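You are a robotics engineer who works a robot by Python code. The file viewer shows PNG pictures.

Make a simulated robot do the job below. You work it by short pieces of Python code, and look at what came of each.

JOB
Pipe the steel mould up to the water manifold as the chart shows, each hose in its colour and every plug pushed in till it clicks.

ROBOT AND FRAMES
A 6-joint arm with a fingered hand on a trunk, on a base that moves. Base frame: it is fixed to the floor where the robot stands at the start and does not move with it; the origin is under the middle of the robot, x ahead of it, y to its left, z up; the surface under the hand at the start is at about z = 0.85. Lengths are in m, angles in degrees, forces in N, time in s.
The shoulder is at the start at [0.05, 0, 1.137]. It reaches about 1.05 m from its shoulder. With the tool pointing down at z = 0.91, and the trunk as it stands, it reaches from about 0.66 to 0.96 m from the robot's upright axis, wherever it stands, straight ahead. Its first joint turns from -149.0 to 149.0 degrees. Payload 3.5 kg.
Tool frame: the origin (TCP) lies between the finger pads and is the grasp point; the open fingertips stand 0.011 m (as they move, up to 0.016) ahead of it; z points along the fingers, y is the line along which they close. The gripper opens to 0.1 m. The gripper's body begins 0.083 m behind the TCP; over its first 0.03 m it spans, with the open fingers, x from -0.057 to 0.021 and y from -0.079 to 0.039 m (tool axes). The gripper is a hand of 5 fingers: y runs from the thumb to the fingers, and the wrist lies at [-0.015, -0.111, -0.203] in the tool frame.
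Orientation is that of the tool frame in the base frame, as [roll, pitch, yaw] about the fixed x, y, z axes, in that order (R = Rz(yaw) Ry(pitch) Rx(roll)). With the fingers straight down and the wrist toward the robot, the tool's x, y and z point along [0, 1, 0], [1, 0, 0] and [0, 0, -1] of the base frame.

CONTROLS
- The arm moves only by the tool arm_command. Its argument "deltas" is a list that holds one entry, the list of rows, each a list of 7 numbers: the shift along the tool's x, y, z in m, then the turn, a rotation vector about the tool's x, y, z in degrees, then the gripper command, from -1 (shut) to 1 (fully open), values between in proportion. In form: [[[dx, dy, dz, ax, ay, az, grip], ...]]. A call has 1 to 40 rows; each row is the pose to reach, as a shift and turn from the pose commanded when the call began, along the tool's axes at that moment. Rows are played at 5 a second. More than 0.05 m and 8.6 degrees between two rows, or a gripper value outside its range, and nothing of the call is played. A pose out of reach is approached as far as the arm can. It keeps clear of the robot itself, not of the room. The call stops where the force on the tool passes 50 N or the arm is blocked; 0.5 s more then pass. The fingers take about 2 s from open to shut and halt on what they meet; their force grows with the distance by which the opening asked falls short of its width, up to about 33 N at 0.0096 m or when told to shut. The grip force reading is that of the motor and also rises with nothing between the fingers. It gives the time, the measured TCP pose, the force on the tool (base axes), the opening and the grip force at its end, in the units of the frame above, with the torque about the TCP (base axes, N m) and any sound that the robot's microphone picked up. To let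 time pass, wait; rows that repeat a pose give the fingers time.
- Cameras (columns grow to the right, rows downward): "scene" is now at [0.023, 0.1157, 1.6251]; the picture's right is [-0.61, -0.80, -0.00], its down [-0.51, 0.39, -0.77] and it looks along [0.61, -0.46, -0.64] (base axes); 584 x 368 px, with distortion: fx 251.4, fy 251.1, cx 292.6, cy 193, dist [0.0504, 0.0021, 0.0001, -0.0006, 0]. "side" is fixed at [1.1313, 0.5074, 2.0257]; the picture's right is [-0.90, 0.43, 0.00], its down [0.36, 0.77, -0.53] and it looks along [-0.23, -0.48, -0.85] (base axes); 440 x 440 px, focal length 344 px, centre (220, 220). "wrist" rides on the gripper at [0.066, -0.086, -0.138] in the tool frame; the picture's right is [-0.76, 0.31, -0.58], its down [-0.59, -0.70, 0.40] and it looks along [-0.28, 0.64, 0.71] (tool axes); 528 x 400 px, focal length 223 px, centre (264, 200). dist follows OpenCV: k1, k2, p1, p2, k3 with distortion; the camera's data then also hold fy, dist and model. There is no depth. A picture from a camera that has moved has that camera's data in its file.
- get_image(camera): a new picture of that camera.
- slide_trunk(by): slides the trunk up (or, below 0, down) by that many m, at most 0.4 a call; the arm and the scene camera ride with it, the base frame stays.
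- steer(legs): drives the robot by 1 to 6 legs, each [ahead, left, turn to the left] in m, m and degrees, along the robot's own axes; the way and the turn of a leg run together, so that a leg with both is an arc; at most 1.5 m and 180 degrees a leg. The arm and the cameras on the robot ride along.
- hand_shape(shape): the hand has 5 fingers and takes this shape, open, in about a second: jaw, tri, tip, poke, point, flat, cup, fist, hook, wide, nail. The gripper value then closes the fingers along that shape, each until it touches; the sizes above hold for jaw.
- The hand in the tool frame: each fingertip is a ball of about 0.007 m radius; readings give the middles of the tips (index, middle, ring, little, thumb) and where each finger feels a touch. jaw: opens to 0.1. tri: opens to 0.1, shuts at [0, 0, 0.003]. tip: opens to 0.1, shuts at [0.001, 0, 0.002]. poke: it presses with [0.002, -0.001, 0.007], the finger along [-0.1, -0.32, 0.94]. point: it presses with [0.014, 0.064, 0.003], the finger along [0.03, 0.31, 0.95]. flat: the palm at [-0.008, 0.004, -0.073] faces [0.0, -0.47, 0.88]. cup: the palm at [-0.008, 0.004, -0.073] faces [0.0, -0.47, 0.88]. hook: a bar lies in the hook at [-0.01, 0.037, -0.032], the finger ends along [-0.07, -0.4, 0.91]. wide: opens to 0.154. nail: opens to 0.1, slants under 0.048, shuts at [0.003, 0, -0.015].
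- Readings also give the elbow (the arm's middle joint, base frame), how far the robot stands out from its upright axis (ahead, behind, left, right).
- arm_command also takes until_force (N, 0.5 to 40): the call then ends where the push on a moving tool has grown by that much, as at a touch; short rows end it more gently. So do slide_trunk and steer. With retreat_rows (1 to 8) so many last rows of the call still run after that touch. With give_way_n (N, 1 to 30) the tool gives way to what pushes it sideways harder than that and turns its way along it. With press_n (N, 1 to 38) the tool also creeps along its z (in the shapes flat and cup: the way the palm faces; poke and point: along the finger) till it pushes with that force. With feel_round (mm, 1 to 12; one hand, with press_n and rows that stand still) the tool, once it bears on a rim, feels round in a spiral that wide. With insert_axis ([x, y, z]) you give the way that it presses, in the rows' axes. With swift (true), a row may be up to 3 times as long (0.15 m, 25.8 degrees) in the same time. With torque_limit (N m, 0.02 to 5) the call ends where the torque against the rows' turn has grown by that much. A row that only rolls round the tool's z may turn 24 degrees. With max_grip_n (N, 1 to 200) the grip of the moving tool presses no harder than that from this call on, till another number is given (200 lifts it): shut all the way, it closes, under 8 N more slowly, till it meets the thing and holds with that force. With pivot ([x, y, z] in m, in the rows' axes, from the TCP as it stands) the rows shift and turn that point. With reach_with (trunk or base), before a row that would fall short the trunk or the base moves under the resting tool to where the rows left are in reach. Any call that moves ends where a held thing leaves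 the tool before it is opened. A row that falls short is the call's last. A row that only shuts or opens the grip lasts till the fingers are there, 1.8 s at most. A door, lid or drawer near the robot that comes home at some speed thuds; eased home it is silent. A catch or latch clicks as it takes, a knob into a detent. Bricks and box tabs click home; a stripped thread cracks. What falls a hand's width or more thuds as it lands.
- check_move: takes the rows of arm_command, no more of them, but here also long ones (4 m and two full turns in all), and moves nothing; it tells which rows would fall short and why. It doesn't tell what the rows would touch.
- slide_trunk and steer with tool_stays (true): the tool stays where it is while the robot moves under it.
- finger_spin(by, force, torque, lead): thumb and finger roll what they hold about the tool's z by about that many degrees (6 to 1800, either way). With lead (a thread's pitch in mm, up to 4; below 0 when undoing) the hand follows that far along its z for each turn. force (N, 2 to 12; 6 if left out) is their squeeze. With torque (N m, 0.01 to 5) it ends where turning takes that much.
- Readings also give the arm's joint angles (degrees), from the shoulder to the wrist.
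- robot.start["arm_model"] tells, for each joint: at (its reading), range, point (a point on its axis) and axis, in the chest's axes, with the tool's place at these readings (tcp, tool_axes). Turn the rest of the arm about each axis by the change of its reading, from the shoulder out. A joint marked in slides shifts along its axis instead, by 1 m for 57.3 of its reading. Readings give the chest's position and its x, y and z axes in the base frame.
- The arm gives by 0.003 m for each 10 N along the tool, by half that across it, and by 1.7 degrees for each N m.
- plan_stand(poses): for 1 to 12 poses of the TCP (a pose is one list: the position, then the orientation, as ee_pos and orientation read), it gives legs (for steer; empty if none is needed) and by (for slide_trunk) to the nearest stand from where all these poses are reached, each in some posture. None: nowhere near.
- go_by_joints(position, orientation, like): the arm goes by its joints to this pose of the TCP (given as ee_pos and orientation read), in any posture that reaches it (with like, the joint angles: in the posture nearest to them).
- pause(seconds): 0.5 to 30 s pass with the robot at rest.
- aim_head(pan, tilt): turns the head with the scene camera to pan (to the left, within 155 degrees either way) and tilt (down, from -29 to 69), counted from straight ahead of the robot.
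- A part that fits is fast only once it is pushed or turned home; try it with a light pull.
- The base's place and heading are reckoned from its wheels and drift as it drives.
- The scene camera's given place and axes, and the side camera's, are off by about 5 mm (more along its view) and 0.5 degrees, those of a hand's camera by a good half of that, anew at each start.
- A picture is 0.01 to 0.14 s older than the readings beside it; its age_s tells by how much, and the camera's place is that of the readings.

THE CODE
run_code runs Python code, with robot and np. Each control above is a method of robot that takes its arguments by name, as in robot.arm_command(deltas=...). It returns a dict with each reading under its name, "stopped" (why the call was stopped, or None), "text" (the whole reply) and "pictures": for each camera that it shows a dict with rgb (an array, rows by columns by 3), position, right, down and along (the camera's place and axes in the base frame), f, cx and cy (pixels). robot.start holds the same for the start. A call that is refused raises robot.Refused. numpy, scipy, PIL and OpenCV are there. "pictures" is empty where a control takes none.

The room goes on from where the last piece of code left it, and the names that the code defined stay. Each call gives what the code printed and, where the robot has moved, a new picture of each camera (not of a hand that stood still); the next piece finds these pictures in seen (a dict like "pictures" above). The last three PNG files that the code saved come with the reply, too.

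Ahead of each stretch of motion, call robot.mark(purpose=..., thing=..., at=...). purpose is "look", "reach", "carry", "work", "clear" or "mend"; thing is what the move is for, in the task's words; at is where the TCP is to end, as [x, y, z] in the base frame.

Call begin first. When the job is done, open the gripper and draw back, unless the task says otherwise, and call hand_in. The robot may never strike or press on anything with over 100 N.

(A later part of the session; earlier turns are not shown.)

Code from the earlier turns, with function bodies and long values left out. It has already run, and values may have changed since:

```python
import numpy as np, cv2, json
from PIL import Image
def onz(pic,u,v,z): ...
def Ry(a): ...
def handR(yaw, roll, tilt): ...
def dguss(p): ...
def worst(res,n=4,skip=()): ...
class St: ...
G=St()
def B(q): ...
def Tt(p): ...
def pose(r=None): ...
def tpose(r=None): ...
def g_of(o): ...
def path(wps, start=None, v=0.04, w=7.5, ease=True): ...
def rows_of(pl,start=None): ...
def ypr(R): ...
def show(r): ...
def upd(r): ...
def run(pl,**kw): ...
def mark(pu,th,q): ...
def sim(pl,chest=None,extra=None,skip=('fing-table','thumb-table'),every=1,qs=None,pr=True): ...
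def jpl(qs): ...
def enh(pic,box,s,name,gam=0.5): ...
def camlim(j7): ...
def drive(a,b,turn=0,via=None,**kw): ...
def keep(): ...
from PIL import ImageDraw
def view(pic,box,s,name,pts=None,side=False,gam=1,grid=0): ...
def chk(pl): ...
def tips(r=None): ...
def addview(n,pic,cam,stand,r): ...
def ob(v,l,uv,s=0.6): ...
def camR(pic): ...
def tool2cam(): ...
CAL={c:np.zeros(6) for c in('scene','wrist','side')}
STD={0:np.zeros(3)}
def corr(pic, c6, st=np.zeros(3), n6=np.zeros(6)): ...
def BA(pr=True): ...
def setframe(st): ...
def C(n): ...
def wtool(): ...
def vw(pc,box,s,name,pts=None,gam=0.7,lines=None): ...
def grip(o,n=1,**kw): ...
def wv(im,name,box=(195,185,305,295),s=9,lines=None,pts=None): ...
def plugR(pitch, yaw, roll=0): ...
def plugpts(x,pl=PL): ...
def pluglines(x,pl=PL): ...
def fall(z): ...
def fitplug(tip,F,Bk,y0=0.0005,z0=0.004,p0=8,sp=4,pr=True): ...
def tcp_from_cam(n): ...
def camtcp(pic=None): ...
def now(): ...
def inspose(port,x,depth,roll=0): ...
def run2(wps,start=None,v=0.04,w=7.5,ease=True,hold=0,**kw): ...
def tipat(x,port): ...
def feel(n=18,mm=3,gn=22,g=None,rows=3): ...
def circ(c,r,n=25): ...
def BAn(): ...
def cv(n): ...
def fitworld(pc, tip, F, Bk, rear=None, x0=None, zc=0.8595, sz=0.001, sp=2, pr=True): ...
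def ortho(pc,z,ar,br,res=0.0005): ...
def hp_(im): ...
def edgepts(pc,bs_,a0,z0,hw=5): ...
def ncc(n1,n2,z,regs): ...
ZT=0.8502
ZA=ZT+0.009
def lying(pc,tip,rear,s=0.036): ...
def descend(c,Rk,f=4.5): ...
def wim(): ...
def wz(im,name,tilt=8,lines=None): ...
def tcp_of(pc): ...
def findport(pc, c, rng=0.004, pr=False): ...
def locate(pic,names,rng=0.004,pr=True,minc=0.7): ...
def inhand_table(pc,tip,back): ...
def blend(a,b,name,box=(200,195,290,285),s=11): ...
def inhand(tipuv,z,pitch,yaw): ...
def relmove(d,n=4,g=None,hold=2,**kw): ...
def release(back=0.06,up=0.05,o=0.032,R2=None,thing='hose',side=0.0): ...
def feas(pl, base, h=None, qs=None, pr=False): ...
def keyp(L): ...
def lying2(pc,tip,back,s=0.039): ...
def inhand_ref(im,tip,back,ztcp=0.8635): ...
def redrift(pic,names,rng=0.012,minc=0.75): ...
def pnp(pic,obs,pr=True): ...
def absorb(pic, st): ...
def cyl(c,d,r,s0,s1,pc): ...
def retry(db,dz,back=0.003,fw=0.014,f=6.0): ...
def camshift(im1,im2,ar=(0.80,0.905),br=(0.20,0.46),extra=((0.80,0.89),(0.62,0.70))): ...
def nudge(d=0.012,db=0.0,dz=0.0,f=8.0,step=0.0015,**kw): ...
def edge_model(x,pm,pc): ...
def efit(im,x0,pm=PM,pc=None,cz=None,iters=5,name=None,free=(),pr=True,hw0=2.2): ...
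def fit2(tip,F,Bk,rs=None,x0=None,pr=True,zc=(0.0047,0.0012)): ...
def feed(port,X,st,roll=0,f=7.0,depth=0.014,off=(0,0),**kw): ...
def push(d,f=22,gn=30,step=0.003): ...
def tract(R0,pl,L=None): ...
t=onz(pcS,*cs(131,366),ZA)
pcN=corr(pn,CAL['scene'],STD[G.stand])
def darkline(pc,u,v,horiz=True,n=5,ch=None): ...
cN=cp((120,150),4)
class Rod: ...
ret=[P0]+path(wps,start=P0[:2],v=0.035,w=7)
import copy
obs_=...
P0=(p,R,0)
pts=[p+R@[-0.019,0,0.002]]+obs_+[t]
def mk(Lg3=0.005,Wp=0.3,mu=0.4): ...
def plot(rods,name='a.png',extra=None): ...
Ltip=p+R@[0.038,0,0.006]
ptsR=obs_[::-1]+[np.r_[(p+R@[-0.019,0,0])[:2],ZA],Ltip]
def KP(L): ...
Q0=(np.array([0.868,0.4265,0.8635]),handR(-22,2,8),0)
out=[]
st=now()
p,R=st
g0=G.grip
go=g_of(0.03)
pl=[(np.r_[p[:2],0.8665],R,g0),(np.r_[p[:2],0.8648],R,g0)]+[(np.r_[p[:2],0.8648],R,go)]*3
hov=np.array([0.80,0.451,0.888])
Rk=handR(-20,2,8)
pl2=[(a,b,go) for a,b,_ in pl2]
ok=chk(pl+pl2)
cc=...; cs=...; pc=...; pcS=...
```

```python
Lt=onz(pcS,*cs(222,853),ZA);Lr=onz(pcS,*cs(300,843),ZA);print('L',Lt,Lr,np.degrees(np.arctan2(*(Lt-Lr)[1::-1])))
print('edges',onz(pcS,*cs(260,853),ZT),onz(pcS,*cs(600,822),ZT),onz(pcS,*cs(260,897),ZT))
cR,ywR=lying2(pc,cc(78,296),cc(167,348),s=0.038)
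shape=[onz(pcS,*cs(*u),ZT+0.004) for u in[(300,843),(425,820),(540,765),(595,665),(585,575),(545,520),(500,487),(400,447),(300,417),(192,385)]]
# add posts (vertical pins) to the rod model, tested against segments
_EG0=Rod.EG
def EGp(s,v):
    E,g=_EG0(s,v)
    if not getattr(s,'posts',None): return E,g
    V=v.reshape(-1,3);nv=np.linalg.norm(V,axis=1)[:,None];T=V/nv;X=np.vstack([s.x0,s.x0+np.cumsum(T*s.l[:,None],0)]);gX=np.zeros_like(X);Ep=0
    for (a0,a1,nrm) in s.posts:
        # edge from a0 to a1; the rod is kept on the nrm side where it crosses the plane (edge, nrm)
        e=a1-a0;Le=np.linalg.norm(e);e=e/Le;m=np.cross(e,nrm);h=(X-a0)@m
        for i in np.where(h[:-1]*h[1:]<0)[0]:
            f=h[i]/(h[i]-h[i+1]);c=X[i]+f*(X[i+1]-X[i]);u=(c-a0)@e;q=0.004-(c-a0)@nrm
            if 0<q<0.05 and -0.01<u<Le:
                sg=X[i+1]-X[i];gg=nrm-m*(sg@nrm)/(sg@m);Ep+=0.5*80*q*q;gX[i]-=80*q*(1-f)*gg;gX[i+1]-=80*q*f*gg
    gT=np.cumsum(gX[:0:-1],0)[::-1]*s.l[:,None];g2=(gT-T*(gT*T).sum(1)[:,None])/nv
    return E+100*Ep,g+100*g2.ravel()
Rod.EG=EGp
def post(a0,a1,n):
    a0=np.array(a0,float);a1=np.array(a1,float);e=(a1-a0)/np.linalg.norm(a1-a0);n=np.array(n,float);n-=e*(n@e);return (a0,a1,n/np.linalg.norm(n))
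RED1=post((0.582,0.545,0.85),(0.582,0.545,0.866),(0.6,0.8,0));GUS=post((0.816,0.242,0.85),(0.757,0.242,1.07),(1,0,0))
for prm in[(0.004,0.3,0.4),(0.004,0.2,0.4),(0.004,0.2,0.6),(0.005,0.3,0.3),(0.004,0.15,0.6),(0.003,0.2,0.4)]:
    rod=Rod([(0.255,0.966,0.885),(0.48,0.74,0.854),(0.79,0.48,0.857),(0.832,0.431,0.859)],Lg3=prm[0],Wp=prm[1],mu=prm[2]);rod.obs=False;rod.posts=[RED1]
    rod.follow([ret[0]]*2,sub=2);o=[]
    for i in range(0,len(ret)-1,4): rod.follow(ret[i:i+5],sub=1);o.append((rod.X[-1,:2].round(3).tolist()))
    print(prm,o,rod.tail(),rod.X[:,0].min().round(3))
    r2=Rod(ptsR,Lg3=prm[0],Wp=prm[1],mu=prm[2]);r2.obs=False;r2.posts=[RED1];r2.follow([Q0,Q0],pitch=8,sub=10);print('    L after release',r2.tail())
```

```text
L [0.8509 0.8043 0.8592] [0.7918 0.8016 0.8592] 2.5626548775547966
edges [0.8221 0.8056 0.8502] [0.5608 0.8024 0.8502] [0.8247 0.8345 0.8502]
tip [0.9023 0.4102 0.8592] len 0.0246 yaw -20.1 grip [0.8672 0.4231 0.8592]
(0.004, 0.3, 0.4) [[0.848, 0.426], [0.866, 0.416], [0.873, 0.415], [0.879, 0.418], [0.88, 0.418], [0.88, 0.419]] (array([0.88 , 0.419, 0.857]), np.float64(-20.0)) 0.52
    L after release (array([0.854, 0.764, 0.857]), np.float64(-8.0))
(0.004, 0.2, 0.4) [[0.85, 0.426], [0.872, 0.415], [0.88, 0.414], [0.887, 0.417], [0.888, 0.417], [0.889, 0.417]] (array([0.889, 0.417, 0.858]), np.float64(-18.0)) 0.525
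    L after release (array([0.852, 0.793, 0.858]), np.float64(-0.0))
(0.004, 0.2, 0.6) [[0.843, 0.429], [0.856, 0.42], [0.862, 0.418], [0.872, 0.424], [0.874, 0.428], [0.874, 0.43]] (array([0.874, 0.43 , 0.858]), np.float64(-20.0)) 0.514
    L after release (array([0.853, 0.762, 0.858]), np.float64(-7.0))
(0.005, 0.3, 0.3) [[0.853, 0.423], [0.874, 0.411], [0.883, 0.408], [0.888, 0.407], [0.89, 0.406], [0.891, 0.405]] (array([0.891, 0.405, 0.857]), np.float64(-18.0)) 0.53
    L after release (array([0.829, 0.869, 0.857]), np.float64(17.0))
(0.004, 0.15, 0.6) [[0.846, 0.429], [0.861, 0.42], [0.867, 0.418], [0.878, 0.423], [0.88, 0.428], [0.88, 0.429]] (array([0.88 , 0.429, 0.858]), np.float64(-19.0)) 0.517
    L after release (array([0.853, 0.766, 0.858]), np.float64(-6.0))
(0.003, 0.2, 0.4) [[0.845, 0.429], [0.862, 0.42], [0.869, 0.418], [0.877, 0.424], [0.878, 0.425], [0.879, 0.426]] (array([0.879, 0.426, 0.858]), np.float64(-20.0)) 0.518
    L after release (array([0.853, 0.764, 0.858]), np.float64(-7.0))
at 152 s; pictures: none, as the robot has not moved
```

```python
PR=dict(Lg3=0.004,Wp=0.2,mu=0.38)
def rev(rod,L,ax,**kw):
    # swap ends: the free plug becomes the held one; L = (rear, tip) of the plug let go
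    X=np.vstack([rod.X[-2::-1],rod.x0,rod.x0-rod.t0*0.057]);X[-2:,2]=ZA
    r=Rod(X,**PR);r.posts=getattr(rod,'posts',None);r.obs=True;return r
def held(rod):
    t=rod.X[-1];d=rod.T[-1].copy();d[2]=0;d/=np.linalg.norm(d);g=t-d*0.038;g[2]=0.8635;return (g,handR(np.degrees(np.arctan2(d[1],d[0])),2,8),0)
LP=(np.array([0.813,0.802,0.8635]),handR(2,2,8),0);out=[]
for tg in[((0.62,0.95,0.865),(60,2,8)),((0.70,0.96,0.865),(45,2,8)),((0.78,0.96,0.865),(40,2,8))]:
    rod=Rod(shape+[np.array([0.9023,0.4102,ZA])],**PR);rod.posts=[RED1,GUS];rod.follow([LP,LP],pitch=8,sub=2)
    rod.follow([LP]+path(KP([((0.80,0.82,0.885),(10,2,10)),(np.array(tg[0])+[0,-0.01,0.018],tg[1]),tg]),start=LP[:2],v=0.025),pitch=8,sub=1);print(tg,'R',rod.tail())
    h=held(rod);r2=rev(rod,0,0);r2.follow([h,h],pitch=8,sub=8);print('   L rests',r2.tail())
    pl=[h]+path(KP([((0.80,0.44,0.8635),(-25,2,8))]),start=h[:2],v=0.02);r2.follow(pl,pitch=8,sub=1);print('   shifted',r2.tail());out.append(copy.deepcopy(r2))
    pl=[pl[-1]]+path(KP([((0.84,0.40,0.93),(-35,2,20)),((0.865,0.32,0.975),(-45,0,22)),((0.87,0.2,0.975),(-40,0,18)),((0.865,0.128,0.97),(0,0,8)),((0.9,0.128,0.968),(0,0,8))]),start=pl[-1][:2],v=0.02)
    for i in range(1,len(pl)):
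        r2.follow(pl[i-1:i+1],pitch=8,sub=1)
        if i%4==0 or i==len(pl)-1: print('     ',pl[i][0].round(3),'M tool',(pl[i][1].T@r2.M*1000).round(1),r2.tail())
    out.append(copy.deepcopy(r2))
plot(out)
```

```text
((0.62, 0.95, 0.865), (60, 2, 8)) R (array([0.907, 0.412, 0.858]), np.float64(-14.0))
   L rests (array([0.637, 0.986, 0.858]), np.float64(58.0))
   shifted (array([0.639, 1.022, 0.858]), np.float64(50.0))
      [0.832 0.412 0.917] M tool [ 0.3 12.9 -2.3] (array([0.633, 1.026, 0.858]), np.float64(54.0))
      [0.858 0.357 0.963] M tool [-0.2 17.4  1.6] (array([0.613, 1.035, 0.858]), np.float64(76.0))
      [0.867 0.284 0.975] M tool [-1.5 19.2 11. ] (array([0.591, 0.999, 0.858]), np.float64(98.0))
      [0.87  0.207 0.975] M tool [-2.3 22.1 16.6] (array([0.6  , 0.928, 0.858]), np.float64(104.0))
      [0.867 0.144 0.973] M tool [-10.5  23.2  74.6] (array([0.615, 0.868, 0.858]), np.float64(104.0))
      [0.891 0.128 0.968] M tool [-11.5  28.5  81.8] (array([0.622, 0.835, 0.858]), np.float64(107.0))
      [0.9   0.128 0.968] M tool [-8.7 33.3 62. ] (array([0.624, 0.827, 0.858]), np.float64(107.0))
((0.7, 0.96, 0.865), (45, 2, 8)) R (array([0.902, 0.417, 0.858]), np.float64(-11.0))
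   L rests (array([0.722, 0.993, 0.858]), np.float64(50.0))
   shifted (array([0.728, 1.002, 0.858]), np.float64(41.0))
      [0.832 0.412 0.917] M tool [ 0.3 12.9 -2.1] (array([0.727, 1.003, 0.858]), np.float64(40.0))
      [0.858 0.357 0.963] M tool [-0.  17.7  0.2] (array([0.712, 1.017, 0.858]), np.float64(57.0))
      [0.867 0.284 0.975] M tool [-1.5 19.5 10.9] (array([0.685, 1.011, 0.858]), np.float64(83.0))
      [0.87  0.207 0.975] M tool [-2.6 22.4 18.7] (array([0.673, 0.946, 0.858]), np.float64(96.0))
      [0.867 0.144 0.973] M tool [-10.4  23.9  74.1] (array([0.677, 0.882, 0.858]), np.float64(98.0))
      [0.891 0.128 0.968] M tool [-11.4  29.2  81.2] (array([0.68 , 0.849, 0.858]), np.float64(100.0))
      [0.9   0.128 0.968] M tool [-8.6 34.1 61.3] (array([0.681, 0.841, 0.858]), np.float64(101.0))
((0.78, 0.96, 0.865), (40, 2, 8)) R (array([0.9  , 0.414, 0.858]), np.float64(-11.0))
   L rests (array([0.807, 0.988, 0.858]), np.float64(43.0))
   shifted (array([0.81 , 0.991, 0.858]), np.float64(38.0))
      [0.832 0.412 0.917] M tool [ 0.2 12.9 -1.7] (array([0.81 , 0.991, 0.858]), np.float64(35.0))
      [0.858 0.357 0.963] M tool [-0.2 17.7  1.6] (array([0.802, 1.   , 0.858]), np.float64(44.0))
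      [0.867 0.284 0.975] M tool [-1.6 19.8 11.4] (array([0.779, 1.008, 0.858]), np.float64(69.0))
      [0.87  0.207 0.975] M tool [-2.9 22.8 20.9] (array([0.751, 0.955, 0.858]), np.float64(87.0))
      [0.867 0.144 0.973] M tool [-10.3  24.7  73.6] (array([0.745, 0.89 , 0.858]), np.float64(91.0))
      [0.891 0.128 0.968] M tool [-11.3  29.9  80.6] (array([0.743, 0.858, 0.858]), np.float64(93.0))
      [0.9   0.128 0.968] M tool [-8.5 34.9 60.3] (array([0.743, 0.849, 0.858]), np.float64(94.0))
at 152 s; pictures: a.png
```

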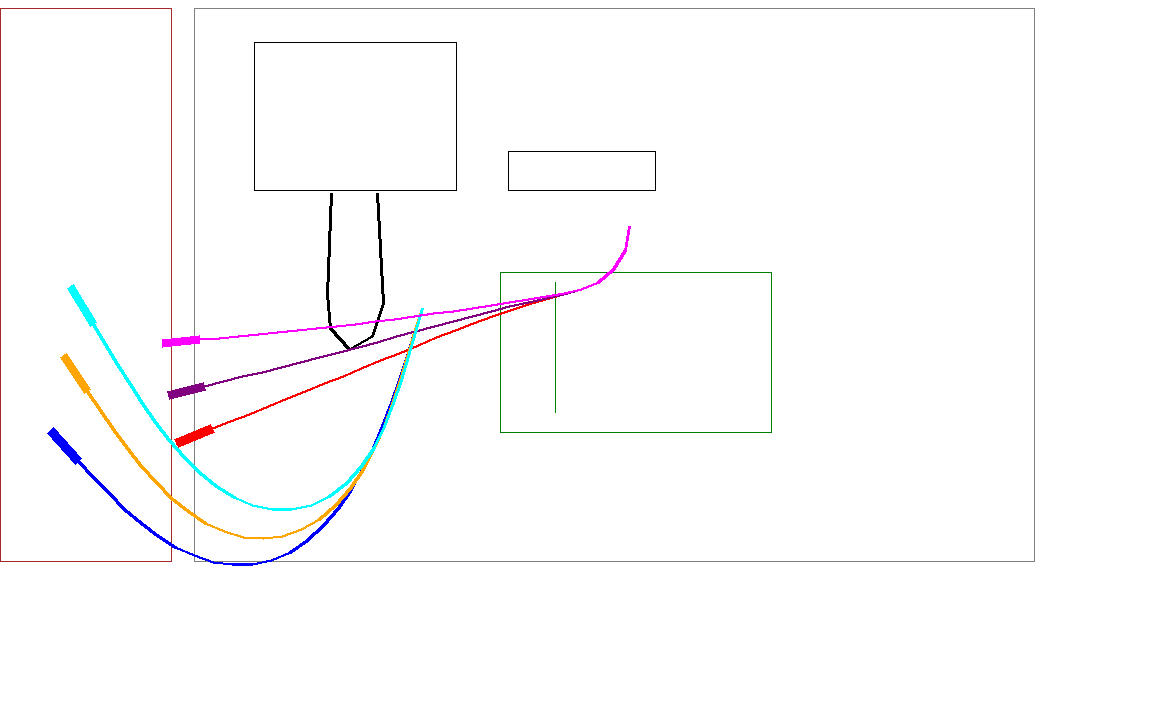

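```python
st=now();hov=np.array([0.812,0.802,0.89]);Rk=handR(3,2,8)
wps=[((0.797,0.50,0.932),handR(-15,2,8)),((0.805,0.70,0.935),handR(-2,2,8)),(hov,Rk)]
pl=path(wps,start=st);sim(pl,every=4);ok=chk(pl)
if ok:
    mark('mend','blue hose 1, left plug at the bench edge',[0.812,0.802,0.8635])
    run2(wps,start=st)
    im=wim();pc=corr(im,CAL['wrist'],STD[G.stand]);cc=vw(pc,(130,150,330,350),5,'a.png',pts={'t':Lt})
```

```text
0 [0.799 0.463 0.902] [  -0.   86.    9.  -35. -106.  129.] 0.0 [('cam-mould', 0.0442), ('thumb-mould', 0.0963)]
4 [0.799 0.59  0.934] [ -11.   89.   11.  -35. -109.  128.] 0.0 [('cam-mould', 0.0765), ('thumb-mould', 0.1033)]
8 [0.807 0.734 0.928] [ -21.   89.   15.  -35. -109.  129.] 0.0 [('fing-mould', 0.1034), ('palm-mould', 0.1035)]
11 [0.812 0.802 0.89 ] [ -24.   86.   18.  -34. -107.  131.] 0.0 [('palm-table', 0.0899), ('fing-mould', 0.117)]
worst [('cam-mould', 0.0442), ('palm-table', 0.0899), ('thumb-mould', 0.0963), ('fing-mould', 0.1034), ('palm-mould', 0.1035)]
every row is in reach
t 155.2 stop None TCP(table) [0.8122 0.8028 0.8945] yaw/roll/tilt [3.  1.6 7.9] F [-0.5  0.8  0.9] open 0.0305 gf 0.0 q [-24.1, 86.6, 0.0, 17.8, -34.0, -106.9, 130.6]
   joints allow a turn about the tool's z of [20.0, -250.0]
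at 155 s; pictures: scene, wrist, side, a.png
```

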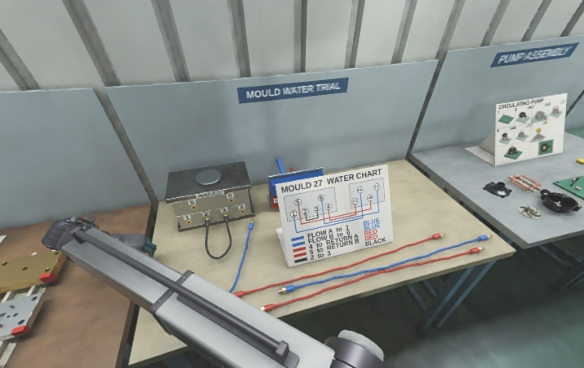

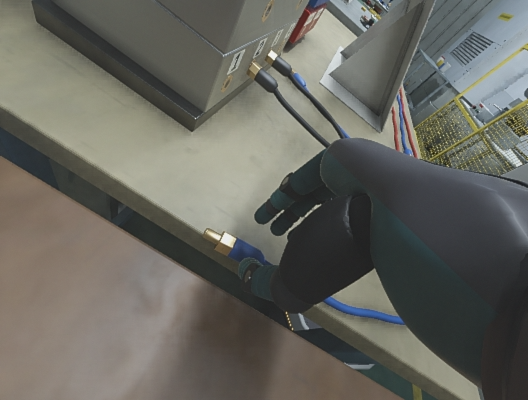

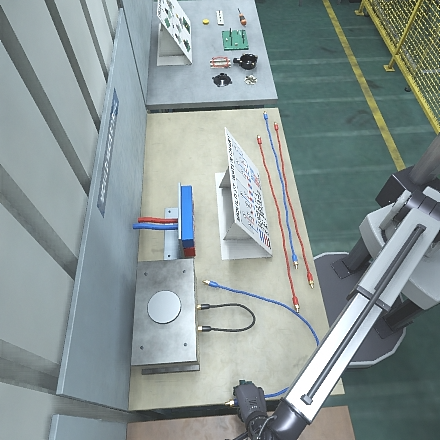

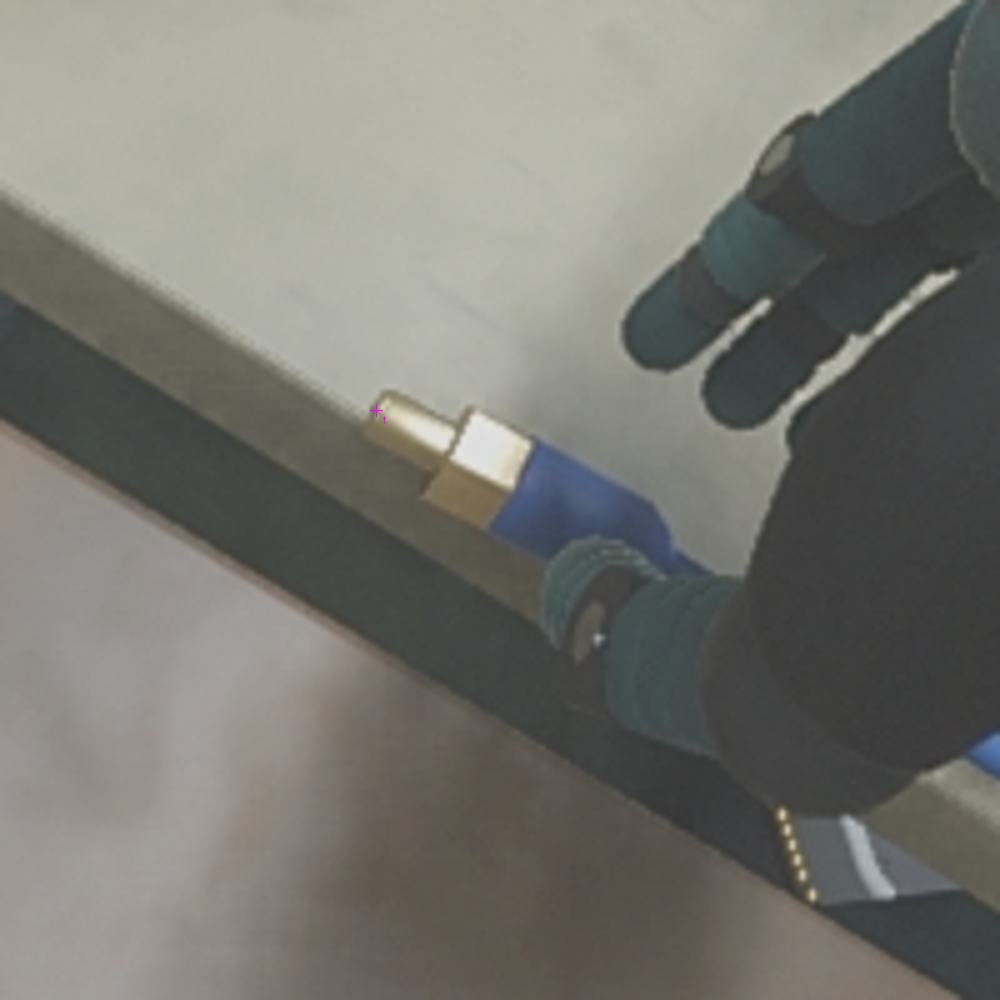

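```python
c,yw=lying2(pc,cc(377,412),cc(512,485),s=0.037)
c[1]-=0.001
descend(c,handR(5,2,8))
grip(0.004,max_grip_n=15);print(G.r.get('touch'))
tc=G.r.get('touch')
if tc and tc[4] is not None and tc[0] is not None:
    st=now();tg=np.array([0.72,0.955,0.869])
    wps=[((0.795,0.815,0.884),handR(13,2,10)),((0.735,0.925,0.884),handR(38,2,10)),(tg,handR(44,2,8))]
    pl=path(wps,start=st,v=0.03);sim(pl,every=3)
    if chk(pl):
        mark('mend','blue hose 1, left end laid in a slack arc',tg)
        run2(wps,start=st,v=0.03)
im=wim();wz(im,'a.png')
```

```text
tip [0.8508 0.8045 0.8592] len 0.026 yaw 4.7 grip [0.8138 0.8014 0.8592]
worst [('palm-table', 0.0629), ('wrist-table', 0.1122), ('fing-mould', 0.1135), ('palm-mould', 0.1268), ('cam-table', 0.1506)]
t 157.5 stop stopped in row 8: the force on the tool changed by as much as was asked; the commanded pose now lies on the row's line, as far along as the tool got TCP(table) [0.8128 0.8003 0.8636] yaw/roll/tilt [5.  2.1 7.9] F [-0.8 -0.1  0.2] open 0.0301 gf 0.1 q [-24.1, 84.3, 0.0, 17.7, -34.7, -104.2, 130.1]
   joints allow a turn about the tool's z of [20.0, -250.0]
   stopped in row 8 the force on the tool changed by as much as was asked; the commanded pose now lies on the row's line, as far along as the tool got
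t 158.8 stop None TCP(table) [0.8129 0.8001 0.8638] yaw/roll/tilt [4.9 2.1 7.9] F [ 0.1 -0.1  0.4] open 0.0176 gf 0.1 q [-24.1, 84.3, 0.0, 17.7, -34.7, -104.2, 130.1]
   mean force [0.02, 0.05, 0.28]
   touch [[0.0055, 0.0058, 0.0047], None, None, None, None]
   joints allow a turn about the tool's z of [20.0, -250.0]
tips [[0.0062, 0.0129, 0.0026], [-0.0116, 0.0126, 0.0037], [-0.0273, 0.0091, 0.0012], [-0.0431, 0.0122, -0.0108], [-0.0007, -0.0198, 0.0028]]
[[0.0055, 0.0058, 0.0047], None, None, None, None]
at 159 s; pictures: scene, wrist, side, a.png
```

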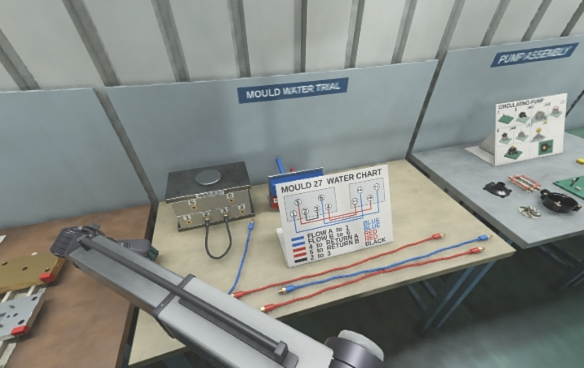

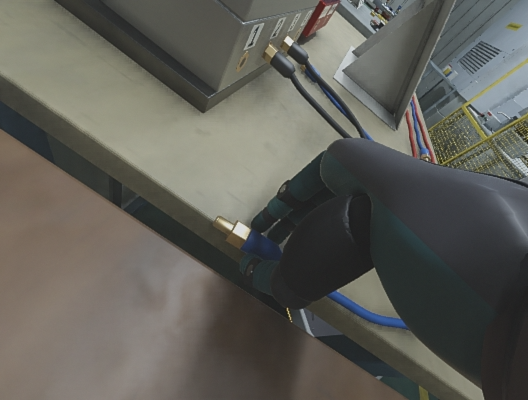

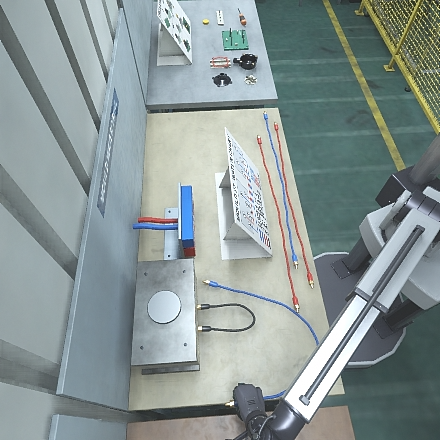

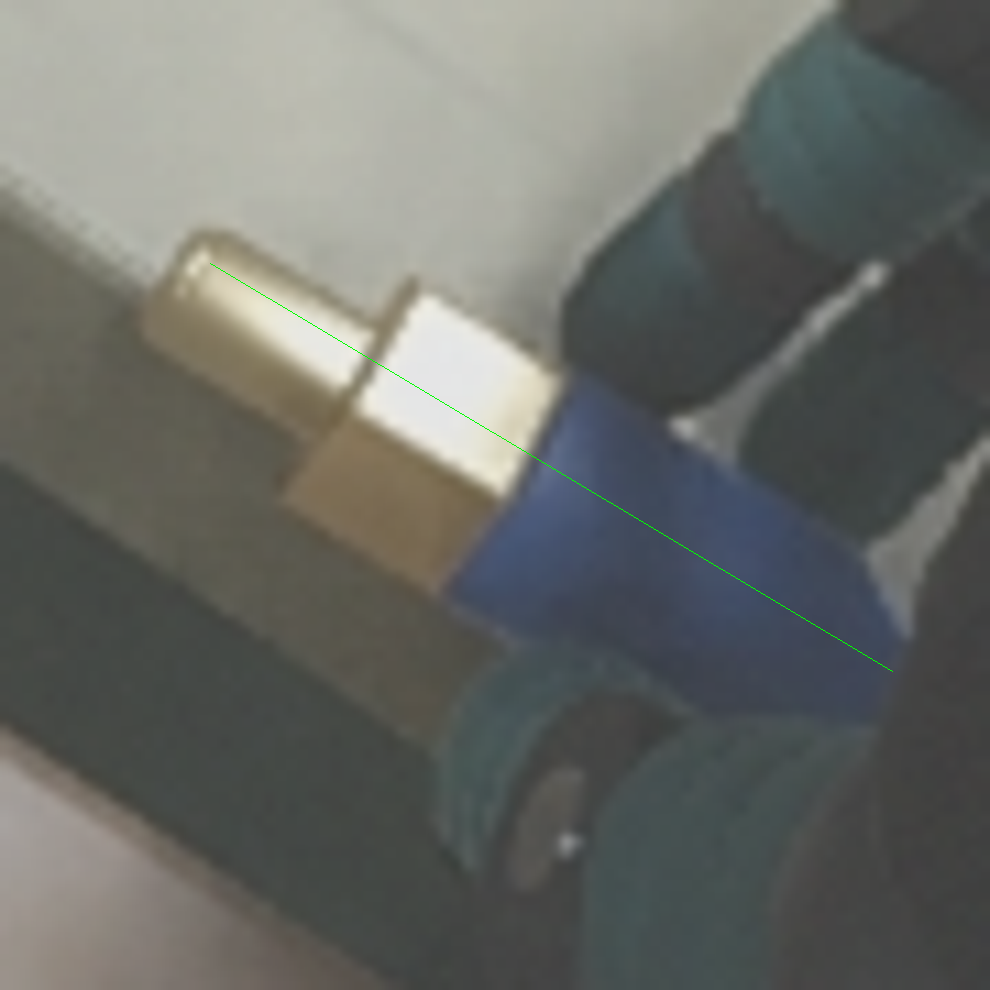

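```python
print(G.r['text'][:400])
grip(0.003,n=2,max_grip_n=15);print(G.r.get('touch'))
tc=G.r.get('touch')
if tc and tc[4] is not None and tc[0] is not None and G.r['gripper_force']>8:
    st=now();tg=np.array([0.72,0.955,0.869])
    wps=[((0.795,0.815,0.884),handR(13,2,10)),((0.735,0.925,0.884),handR(38,2,10)),(tg,handR(44,2,8))]
    pl=path(wps,start=st,v=0.03);sim(pl,every=3)
    if chk(pl):
        mark('mend','blue hose 1, left end laid in a slack arc',tg)
        run2(wps,start=st,v=0.03)
im=wim();wz(im,'a.png')
```

```text
clock: 158.8
ee_pos: [1.0452, 0.4467, 0.8638]
orientation: [177.9, -7.9, -16.0]
force: [0.1, -0.1, 0.4]
mean force: [0.02, 0.05, 0.28]
torque: [0.0, 0.02, 0.02]
opening: 0.0176
gripper_force: 0.1
shape: jaw
fingertips: [[0.0062, 0.0129, 0.0026], [-0.0116, 0.0126, 0.0037], [-0.0273, 0.0091, 0.0012], [-0.0431, 0.0122, -0.0108], [-0.0007, -0.0198, 0.0028]]
touch: [[0.0055, 0.0058, 0.0047], -, -, -, -
t 159.7 stop None TCP(table) [0.8128 0.8001 0.8641] yaw/roll/tilt [5.  2.1 7.9] F [ 0.1 -0.4  0.1] open 0.0119 gf 14.9 q [-24.1, 84.3, 0.0, 17.7, -34.7, -104.2, 130.1]
   mean force [-0.26, -0.03, 0.25]
   touch [[0.0051, 0.0082, 0.0044], [-0.011, 0.0074, 0.0055], None, None, [-0.0001, -0.01, 0.0028]]
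   joints allow a turn about the tool's z of [20.0, -250.0]
tips [[0.0046, 0.013, 0.0035], [-0.011, 0.0114, 0.0045], [-0.0283, 0.0068, 0.0009], [-0.0427, 0.0079, -0.0126], [0.0009, -0.0146, 0.0021]]
[[0.0051, 0.0082, 0.0044], [-0.011, 0.0074, 0.0055], None, None, [-0.0001, -0.01, 0.0028]]
0 [0.806 0.805 0.874] [ -25.   85.   17.  -36. -103.  128.] 0.0 [('palm-table', 0.0732), ('fing-mould', 0.1214)]
3 [0.767 0.86  0.884] [-31.  85.  16. -39. -96. 120.] 0.0 [('palm-table', 0.0821), ('wrist-table', 0.132)]
6 [0.731 0.932 0.883] [-36.  85.  16. -40. -90. 112.] 0.0 [('palm-table', 0.0812), ('wrist-table', 0.131)]
8 [0.72  0.955 0.869] [-37.  85.  16. -40. -89. 110.] 0.0 [('palm-table', 0.0689), ('wrist-table', 0.1182)]
worst [('palm-table', 0.0689), ('wrist-table', 0.1182), ('fing-mould', 0.1214), ('palm-mould', 0.1358), ('cam-table', 0.1566)]
every row is in reach
t 161.9 stop None TCP(table) [0.7202 0.9551 0.869 ] yaw/roll/tilt [44.   2.1  7.8] F [-0.2  1.1 -1.1] open 0.012 gf 14.7 q [-37.4, 84.5, 0.0, 16.6, -39.4, -88.8, 109.5]
   touch [[0.0051, 0.0077, 0.0039], [-0.0103, 0.007, 0.003], None, None, [0.0008, -0.0103, 0.0029]]
   joints allow a turn about the tool's z of [20.0, -200.0]
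at 162 s; pictures: scene, wrist, side, a.png
```

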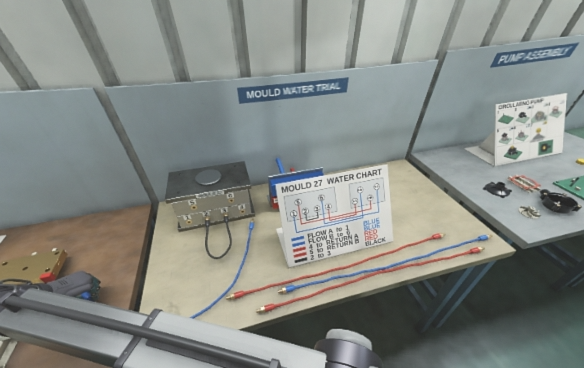

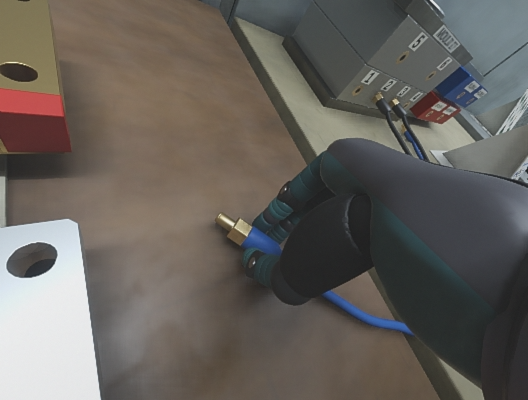

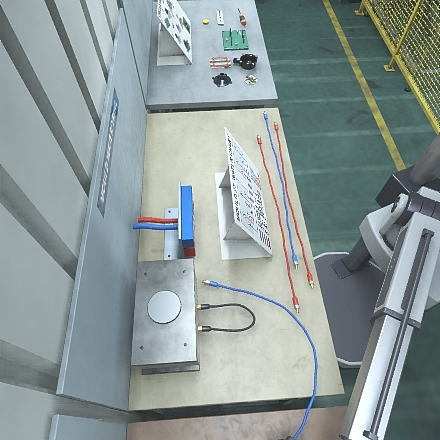

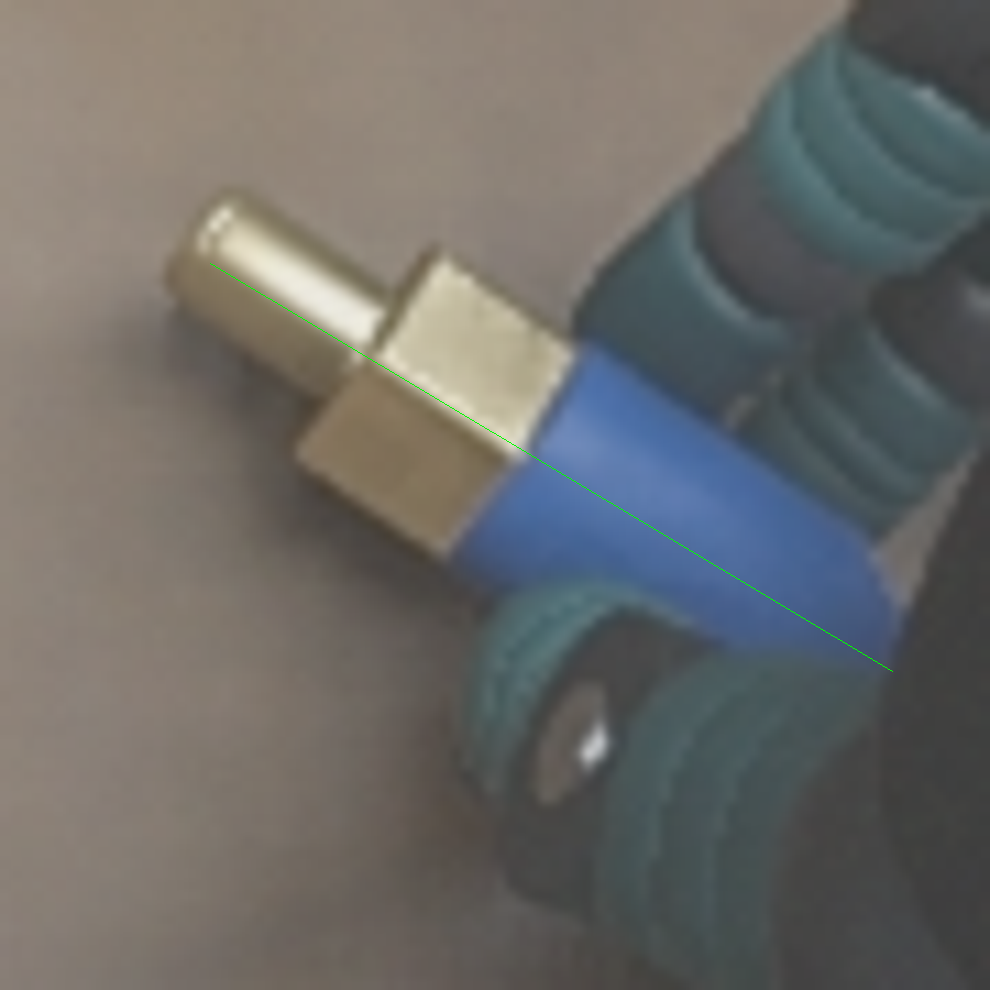

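```python
st=now();p,R=st;g0=G.grip;go=g_of(0.03)
mark('clear','blue hose 1, left end',[p[0],p[1],0.943])
pl=[(np.r_[p[:2],0.8652],R,g0)]+[(np.r_[p[:2],0.8652],R,go)]*4
r=robot.arm_command(deltas=[rows_of(pl,st)]);G.grip=go;upd(r)
r=robot.slide_trunk(by=0.076);upd(r);print(r['chest position'],r['trunk travel left (down, up)'])
ps=robot.get_image(camera='side')['pictures']['side'];pcS=corr(ps,CAL['side']);cs=vw(pcS,(170,190,410,440),4,'b.png')
st=now();hov=np.array([0.80,0.449,0.888]);Rk=handR(-20,2,8)
wps=[((0.77,0.72,0.942),handR(10,2,8)),((0.793,0.52,0.935),handR(-14,2,8)),(hov,Rk)]
pl=path(wps,start=st);sim(pl,every=4)
if chk(pl):
    mark('reach','blue hose 1, behind its right plug',[0.80,0.449,0.8635])
    run2(wps,start=st)
    im=wim();pc=corr(im,CAL['wrist'],STD[G.stand]);cc=vw(pc,(100,80,400,380),3,'a.png',pts={'h':(0.80,0.449,ZT+0.004)})
```

```text
t 163.5 stop None TCP(table) [0.72   0.9547 0.8643] yaw/roll/tilt [43.9  1.9  7.9] F [0.5 0.5 0.3] open 0.0289 gf 0.0 q [-37.4, 84.3, 0.0, 16.6, -39.3, -88.6, 109.7]
   mean force [-0.01, 0.33, 0.07]
   joints allow a turn about the tool's z of [20.0, -200.0]
t 165.1 stop None TCP(table) [0.7182 0.9558 0.941 ] yaw/roll/tilt [43.9  1.9  7.9] F [-0.4 -0.9 -0.1] open 0.0289 gf 0.0 q [-37.4, 84.5, 0.0, 16.6, -39.3, -88.7, 109.6]
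[0.271, 0.2538, 1.2099] [-0.708, 0.002]
0 [0.725 0.939 0.94 ] [-36.  84.  16. -39. -90. 111.] 0.0 [('palm-table', 0.14), ('wrist-table', 0.1895)]
4 [0.757 0.797 0.942] [-28.  84.  13. -38. -97. 120.] 0.0 [('palm-table', 0.1419), ('fing-mould', 0.1504)]
8 [0.779 0.653 0.941] [ -17.   84.   11.  -36. -101.  127.] 0.0 [('cam-mould', 0.119), ('fing-mould', 0.1291)]
12 [0.794 0.512 0.934] [  -5.   83.    9.  -34. -103.  131.] 0.0 [('cam-mould', 0.0736), ('thumb-mould', 0.104)]
15 [0.8   0.449 0.888] [  1.  79.   9. -34. -99. 133.] 0.0 [('cam-mould', 0.033), ('palm-table', 0.0879)]
worst [('cam-mould', 0.033), ('palm-table', 0.0879), ('thumb-mould', 0.0949), ('wrist-mould', 0.0965), ('palm-mould', 0.1019)]
every row is in reach
t 168.7 stop None TCP(table) [0.8027 0.4499 0.8923] yaw/roll/tilt [-19.5   1.9   7.8] F [-0.3 -0.1  0.1] open 0.0289 gf 0.1 q [0.9, 79.0, 0.0, 9.4, -34.0, -99.4, 132.8]
   joints allow a turn about the tool's z of [40.0, -290.0]
at 169 s; pictures: scene, wrist, side, b.png, a.png
```

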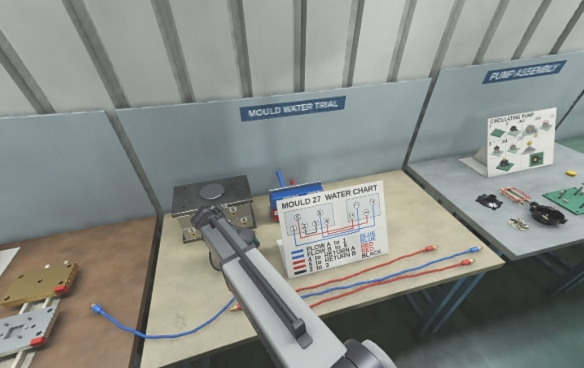

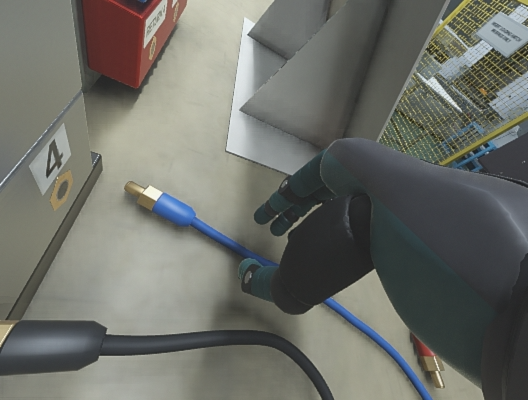

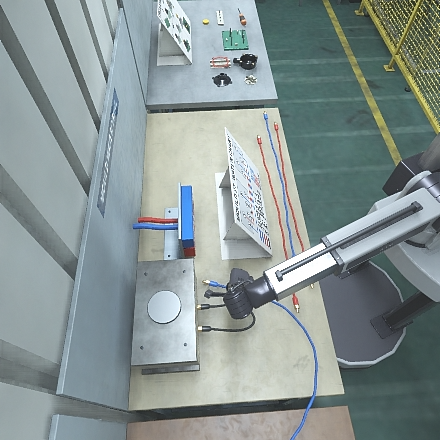

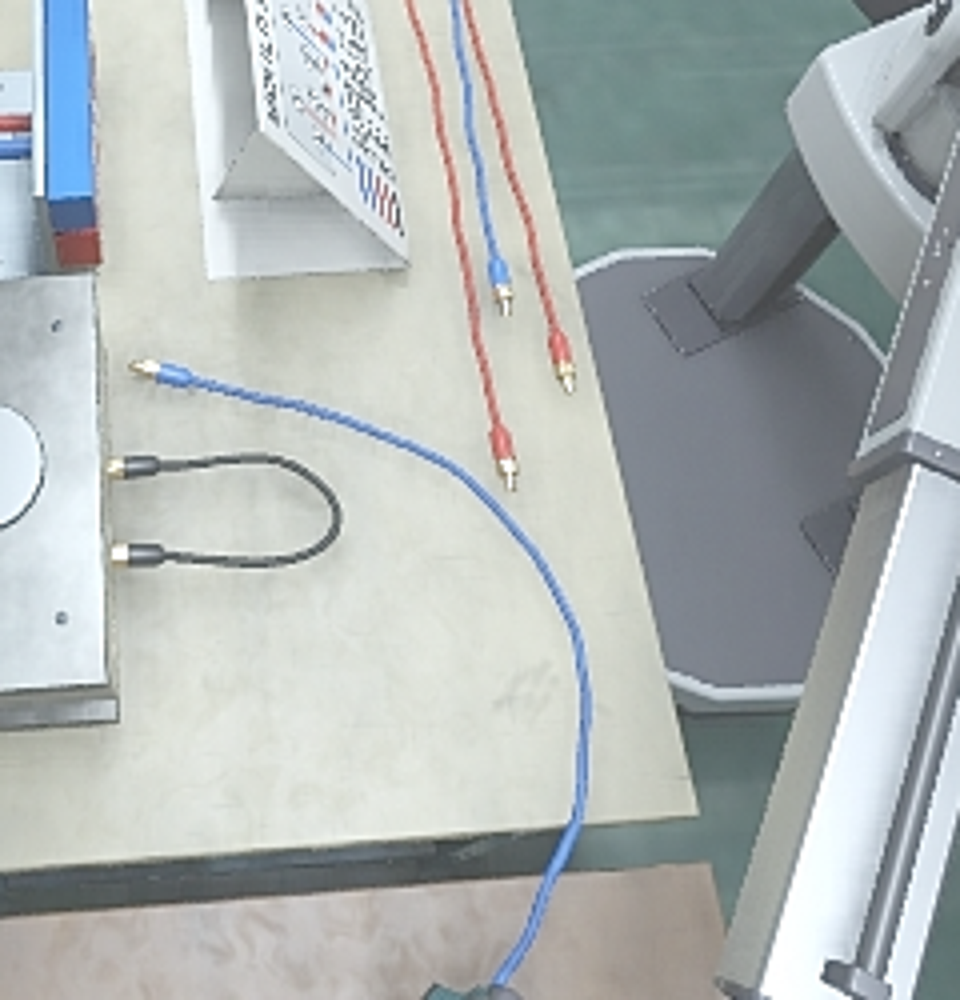

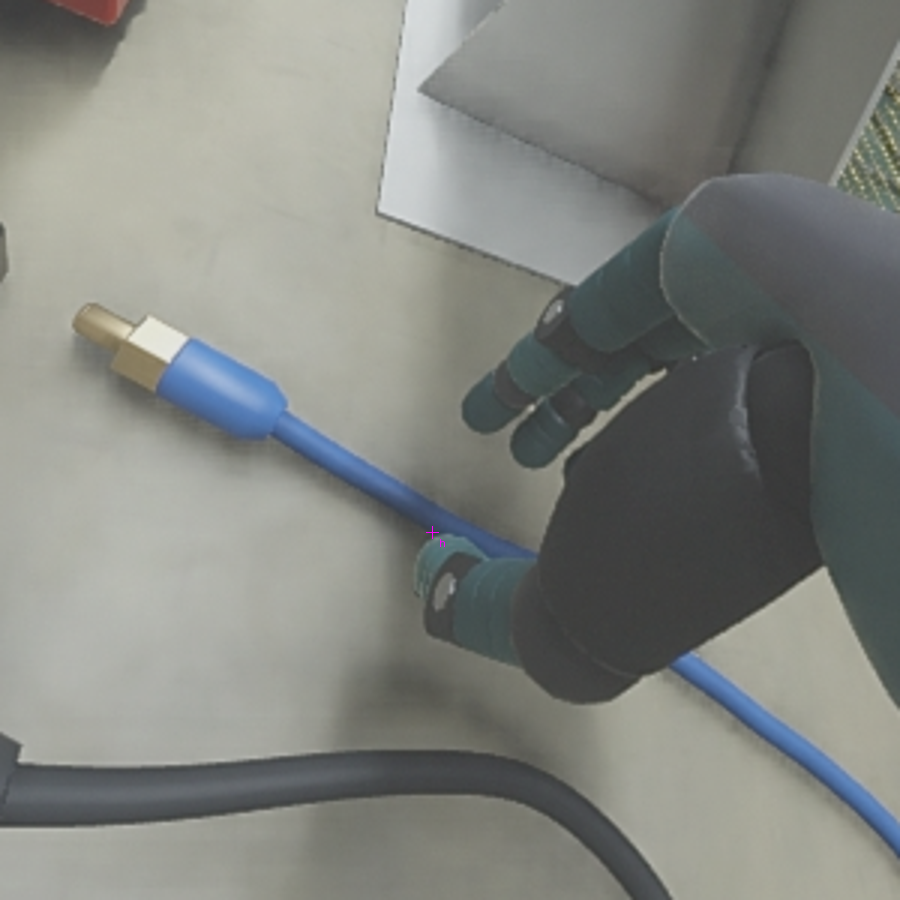

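```python
addview('W13',im,'wrist',G.stand,G.r)
h1=onz(pc,*cc(440,521),ZT+0.004);h0=onz(pc,*cc(330,455),ZT+0.005);print(h1,h0)
cR,ywR=lying2(pc,cc(84,316),cc(173,364),s=0.038)
Rk=handR(-18,2,8)
descend(h1,Rk)
grip(0.0,n=2,max_grip_n=6);print(G.r.get('touch'))
st=now();p,R=st
tg=np.array([p[0]-0.066,p[1]+0.014,0.8645])
mark('carry','blue hose 1, right plug drawn clear of the mould',tg)
pl=path([(p+[-0.012,0.003,0.005],Rk),(tg+[0.01,-0.002,0.004],handR(-20,2,8)),(tg,handR(-21,2,8))],start=st,v=0.02)
go=g_of(0.03);pl+=[(tg,handR(-21,2,8),go)]*4
pl2=path([(tg+[0.015,-0.005,0.016],handR(-21,2,8)),(np.array([p[0]-0.002,p[1]-0.011,0.888]),handR(-20,2,8))],start=pl[-1][:2],v=0.025);pl+=[(a,b,go) for a,b,_ in pl2]
sim(pl,pr=False)
if G.r['gripper_force']>3 and chk(pl):
    r=robot.arm_command(deltas=[rows_of(pl,st)]);G.grip=go;upd(r)
    im=wim();pc=corr(im,CAL['wrist'],STD[G.stand]);cc=vw(pc,(130,150,330,350),5,'a.png')
```

```text
[0.7979 0.445  0.8542] [0.8337 0.4322 0.8552]
tip [0.9037 0.4106 0.8592] len 0.0247 yaw -17.5 grip [0.868  0.4218 0.8592]
worst [('cam-mould', 0.0318), ('palm-table', 0.0629), ('wrist-mould', 0.0936), ('thumb-mould', 0.0986), ('palm-mould', 0.1075)]
t 170.9 stop stopped in row 8: the force on the tool changed by as much as was asked; the commanded pose now lies on the row's line, as far along as the tool got TCP(table) [0.7971 0.4427 0.8623] yaw/roll/tilt [-18.4   2.2   8.1] F [-0.   0.1  2.1] open 0.0272 gf 0.2 q [1.1, 76.2, 0.0, 9.2, -34.6, -96.5, 133.3]
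   touch [None, None, None, None, [-0.0054, -0.0242, 0.0129]]
   joints allow a turn about the tool's z of [50.0, -110.0]
   stopped in row 8 the force on the tool changed by as much as was asked; the commanded pose now lies on the row's line, as far along as the tool got
t 172.2 stop None TCP(table) [0.7968 0.4422 0.8628] yaw/roll/tilt [-18.5   2.4   8.1] F [-0.2 -1.1  3.7] open 0.0043 gf 0.1 q [1.1, 76.2, 0.0, 9.2, -34.7, -96.6, 133.2]
   mean force [-0.04, -0.17, 1.77]
   touch [None, [-0.0143, 0.008, 0.013], None, None, None]
   joints allow a turn about the tool's z of [50.0, -110.0]
tips [[0.0056, 0.0131, 0.0023], [-0.0109, 0.0072, 0.0044], [-0.0273, 0.0056, 0.0006], [-0.0428, 0.0112, -0.0103], [-0.0002, -0.0109, 0.0029]]
[None, [-0.0143, 0.008, 0.013], None, None, None]
worst [('cam-mould', 0.0387), ('palm-table', 0.0644), ('fing-chart', 0.0891), ('palm-chart', 0.0957), ('thumb-mould', 0.1013)]
at 172 s; pictures: scene, wrist, side
```

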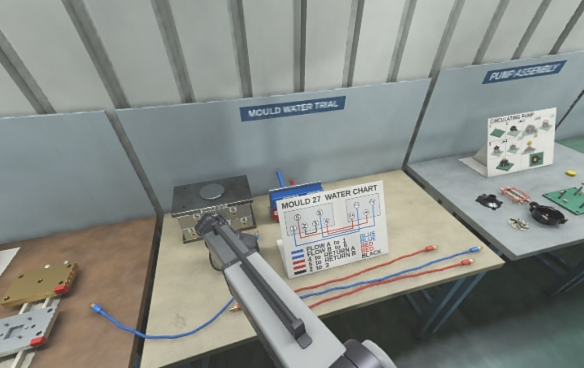

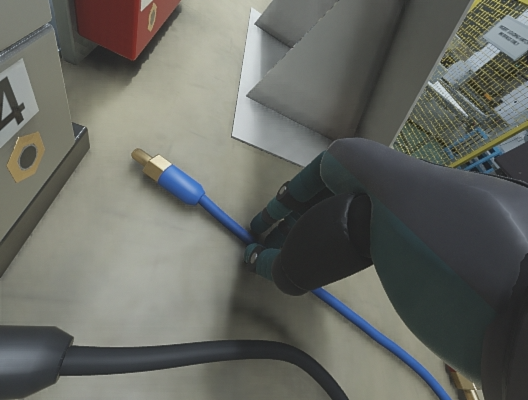

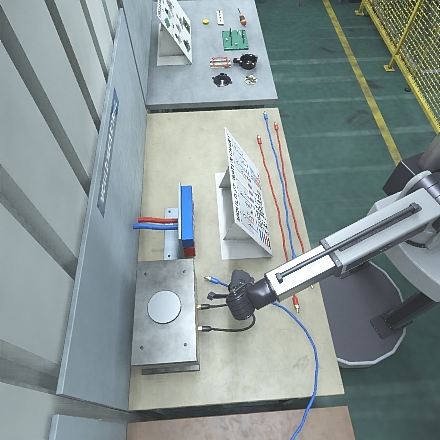

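```python
grip(0.0,n=3,max_grip_n=8);print(G.r.get('touch'))
st=now();p,R=st
tg=np.array([p[0]-0.066,p[1]+0.014,0.8645])
pl=path([(p+[-0.012,0.003,0.004],Rk),(tg+[0.01,-0.002,0.003],handR(-20,2,8)),(tg,handR(-21,2,8))],start=st,v=0.02)
if G.r['gripper_force']>2 and chk(pl):
    r=robot.arm_command(deltas=[rows_of(pl,st)]);upd(r)
im=wim();pc=corr(im,CAL['wrist'],STD[G.stand]);cc=vw(pc,(100,100,300,300),5,'a.png')
```

```text
t 173.5 stop None TCP(table) [0.7965 0.4428 0.8649] yaw/roll/tilt [-18.1   2.4   8. ] F [ 0.1 -1.3  5.6] open 0.0 gf 7.0 q [1.1, 76.2, 0.0, 9.2, -34.7, -96.6, 133.1]
   mean force [0.09, -1.28, 5.05]
   touch [None, [-0.0166, 0.0058, 0.0132], None, None, None]
   joints allow a turn about the tool's z of [50.0, -110.0]
tips [[0.0055, 0.0011, 0.0006], [-0.0115, 0.0045, 0.0046], [-0.0282, 0.0002, 0.0008], [-0.0431, 0.0025, -0.0124], [0.0002, -0.0088, 0.0031]]
[None, [-0.0166, 0.0058, 0.0132], None, None, None]
every row is in reach
t 175.1 stop None TCP(table) [0.7297 0.4562 0.8654] yaw/roll/tilt [-21.1   2.    8.4] F [ 3.4 -1.3  7.7] open 0.0 gf 8.4 q [-2.2, 75.1, 0.0, 6.3, -32.3, -98.4, 139.0]
   touch [None, [-0.0159, 0.0053, 0.0124], None, None, None]
   joints allow a turn about the tool's z of [40.0, -60.0]
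at 175 s; pictures: scene, wrist, side, a.png
```

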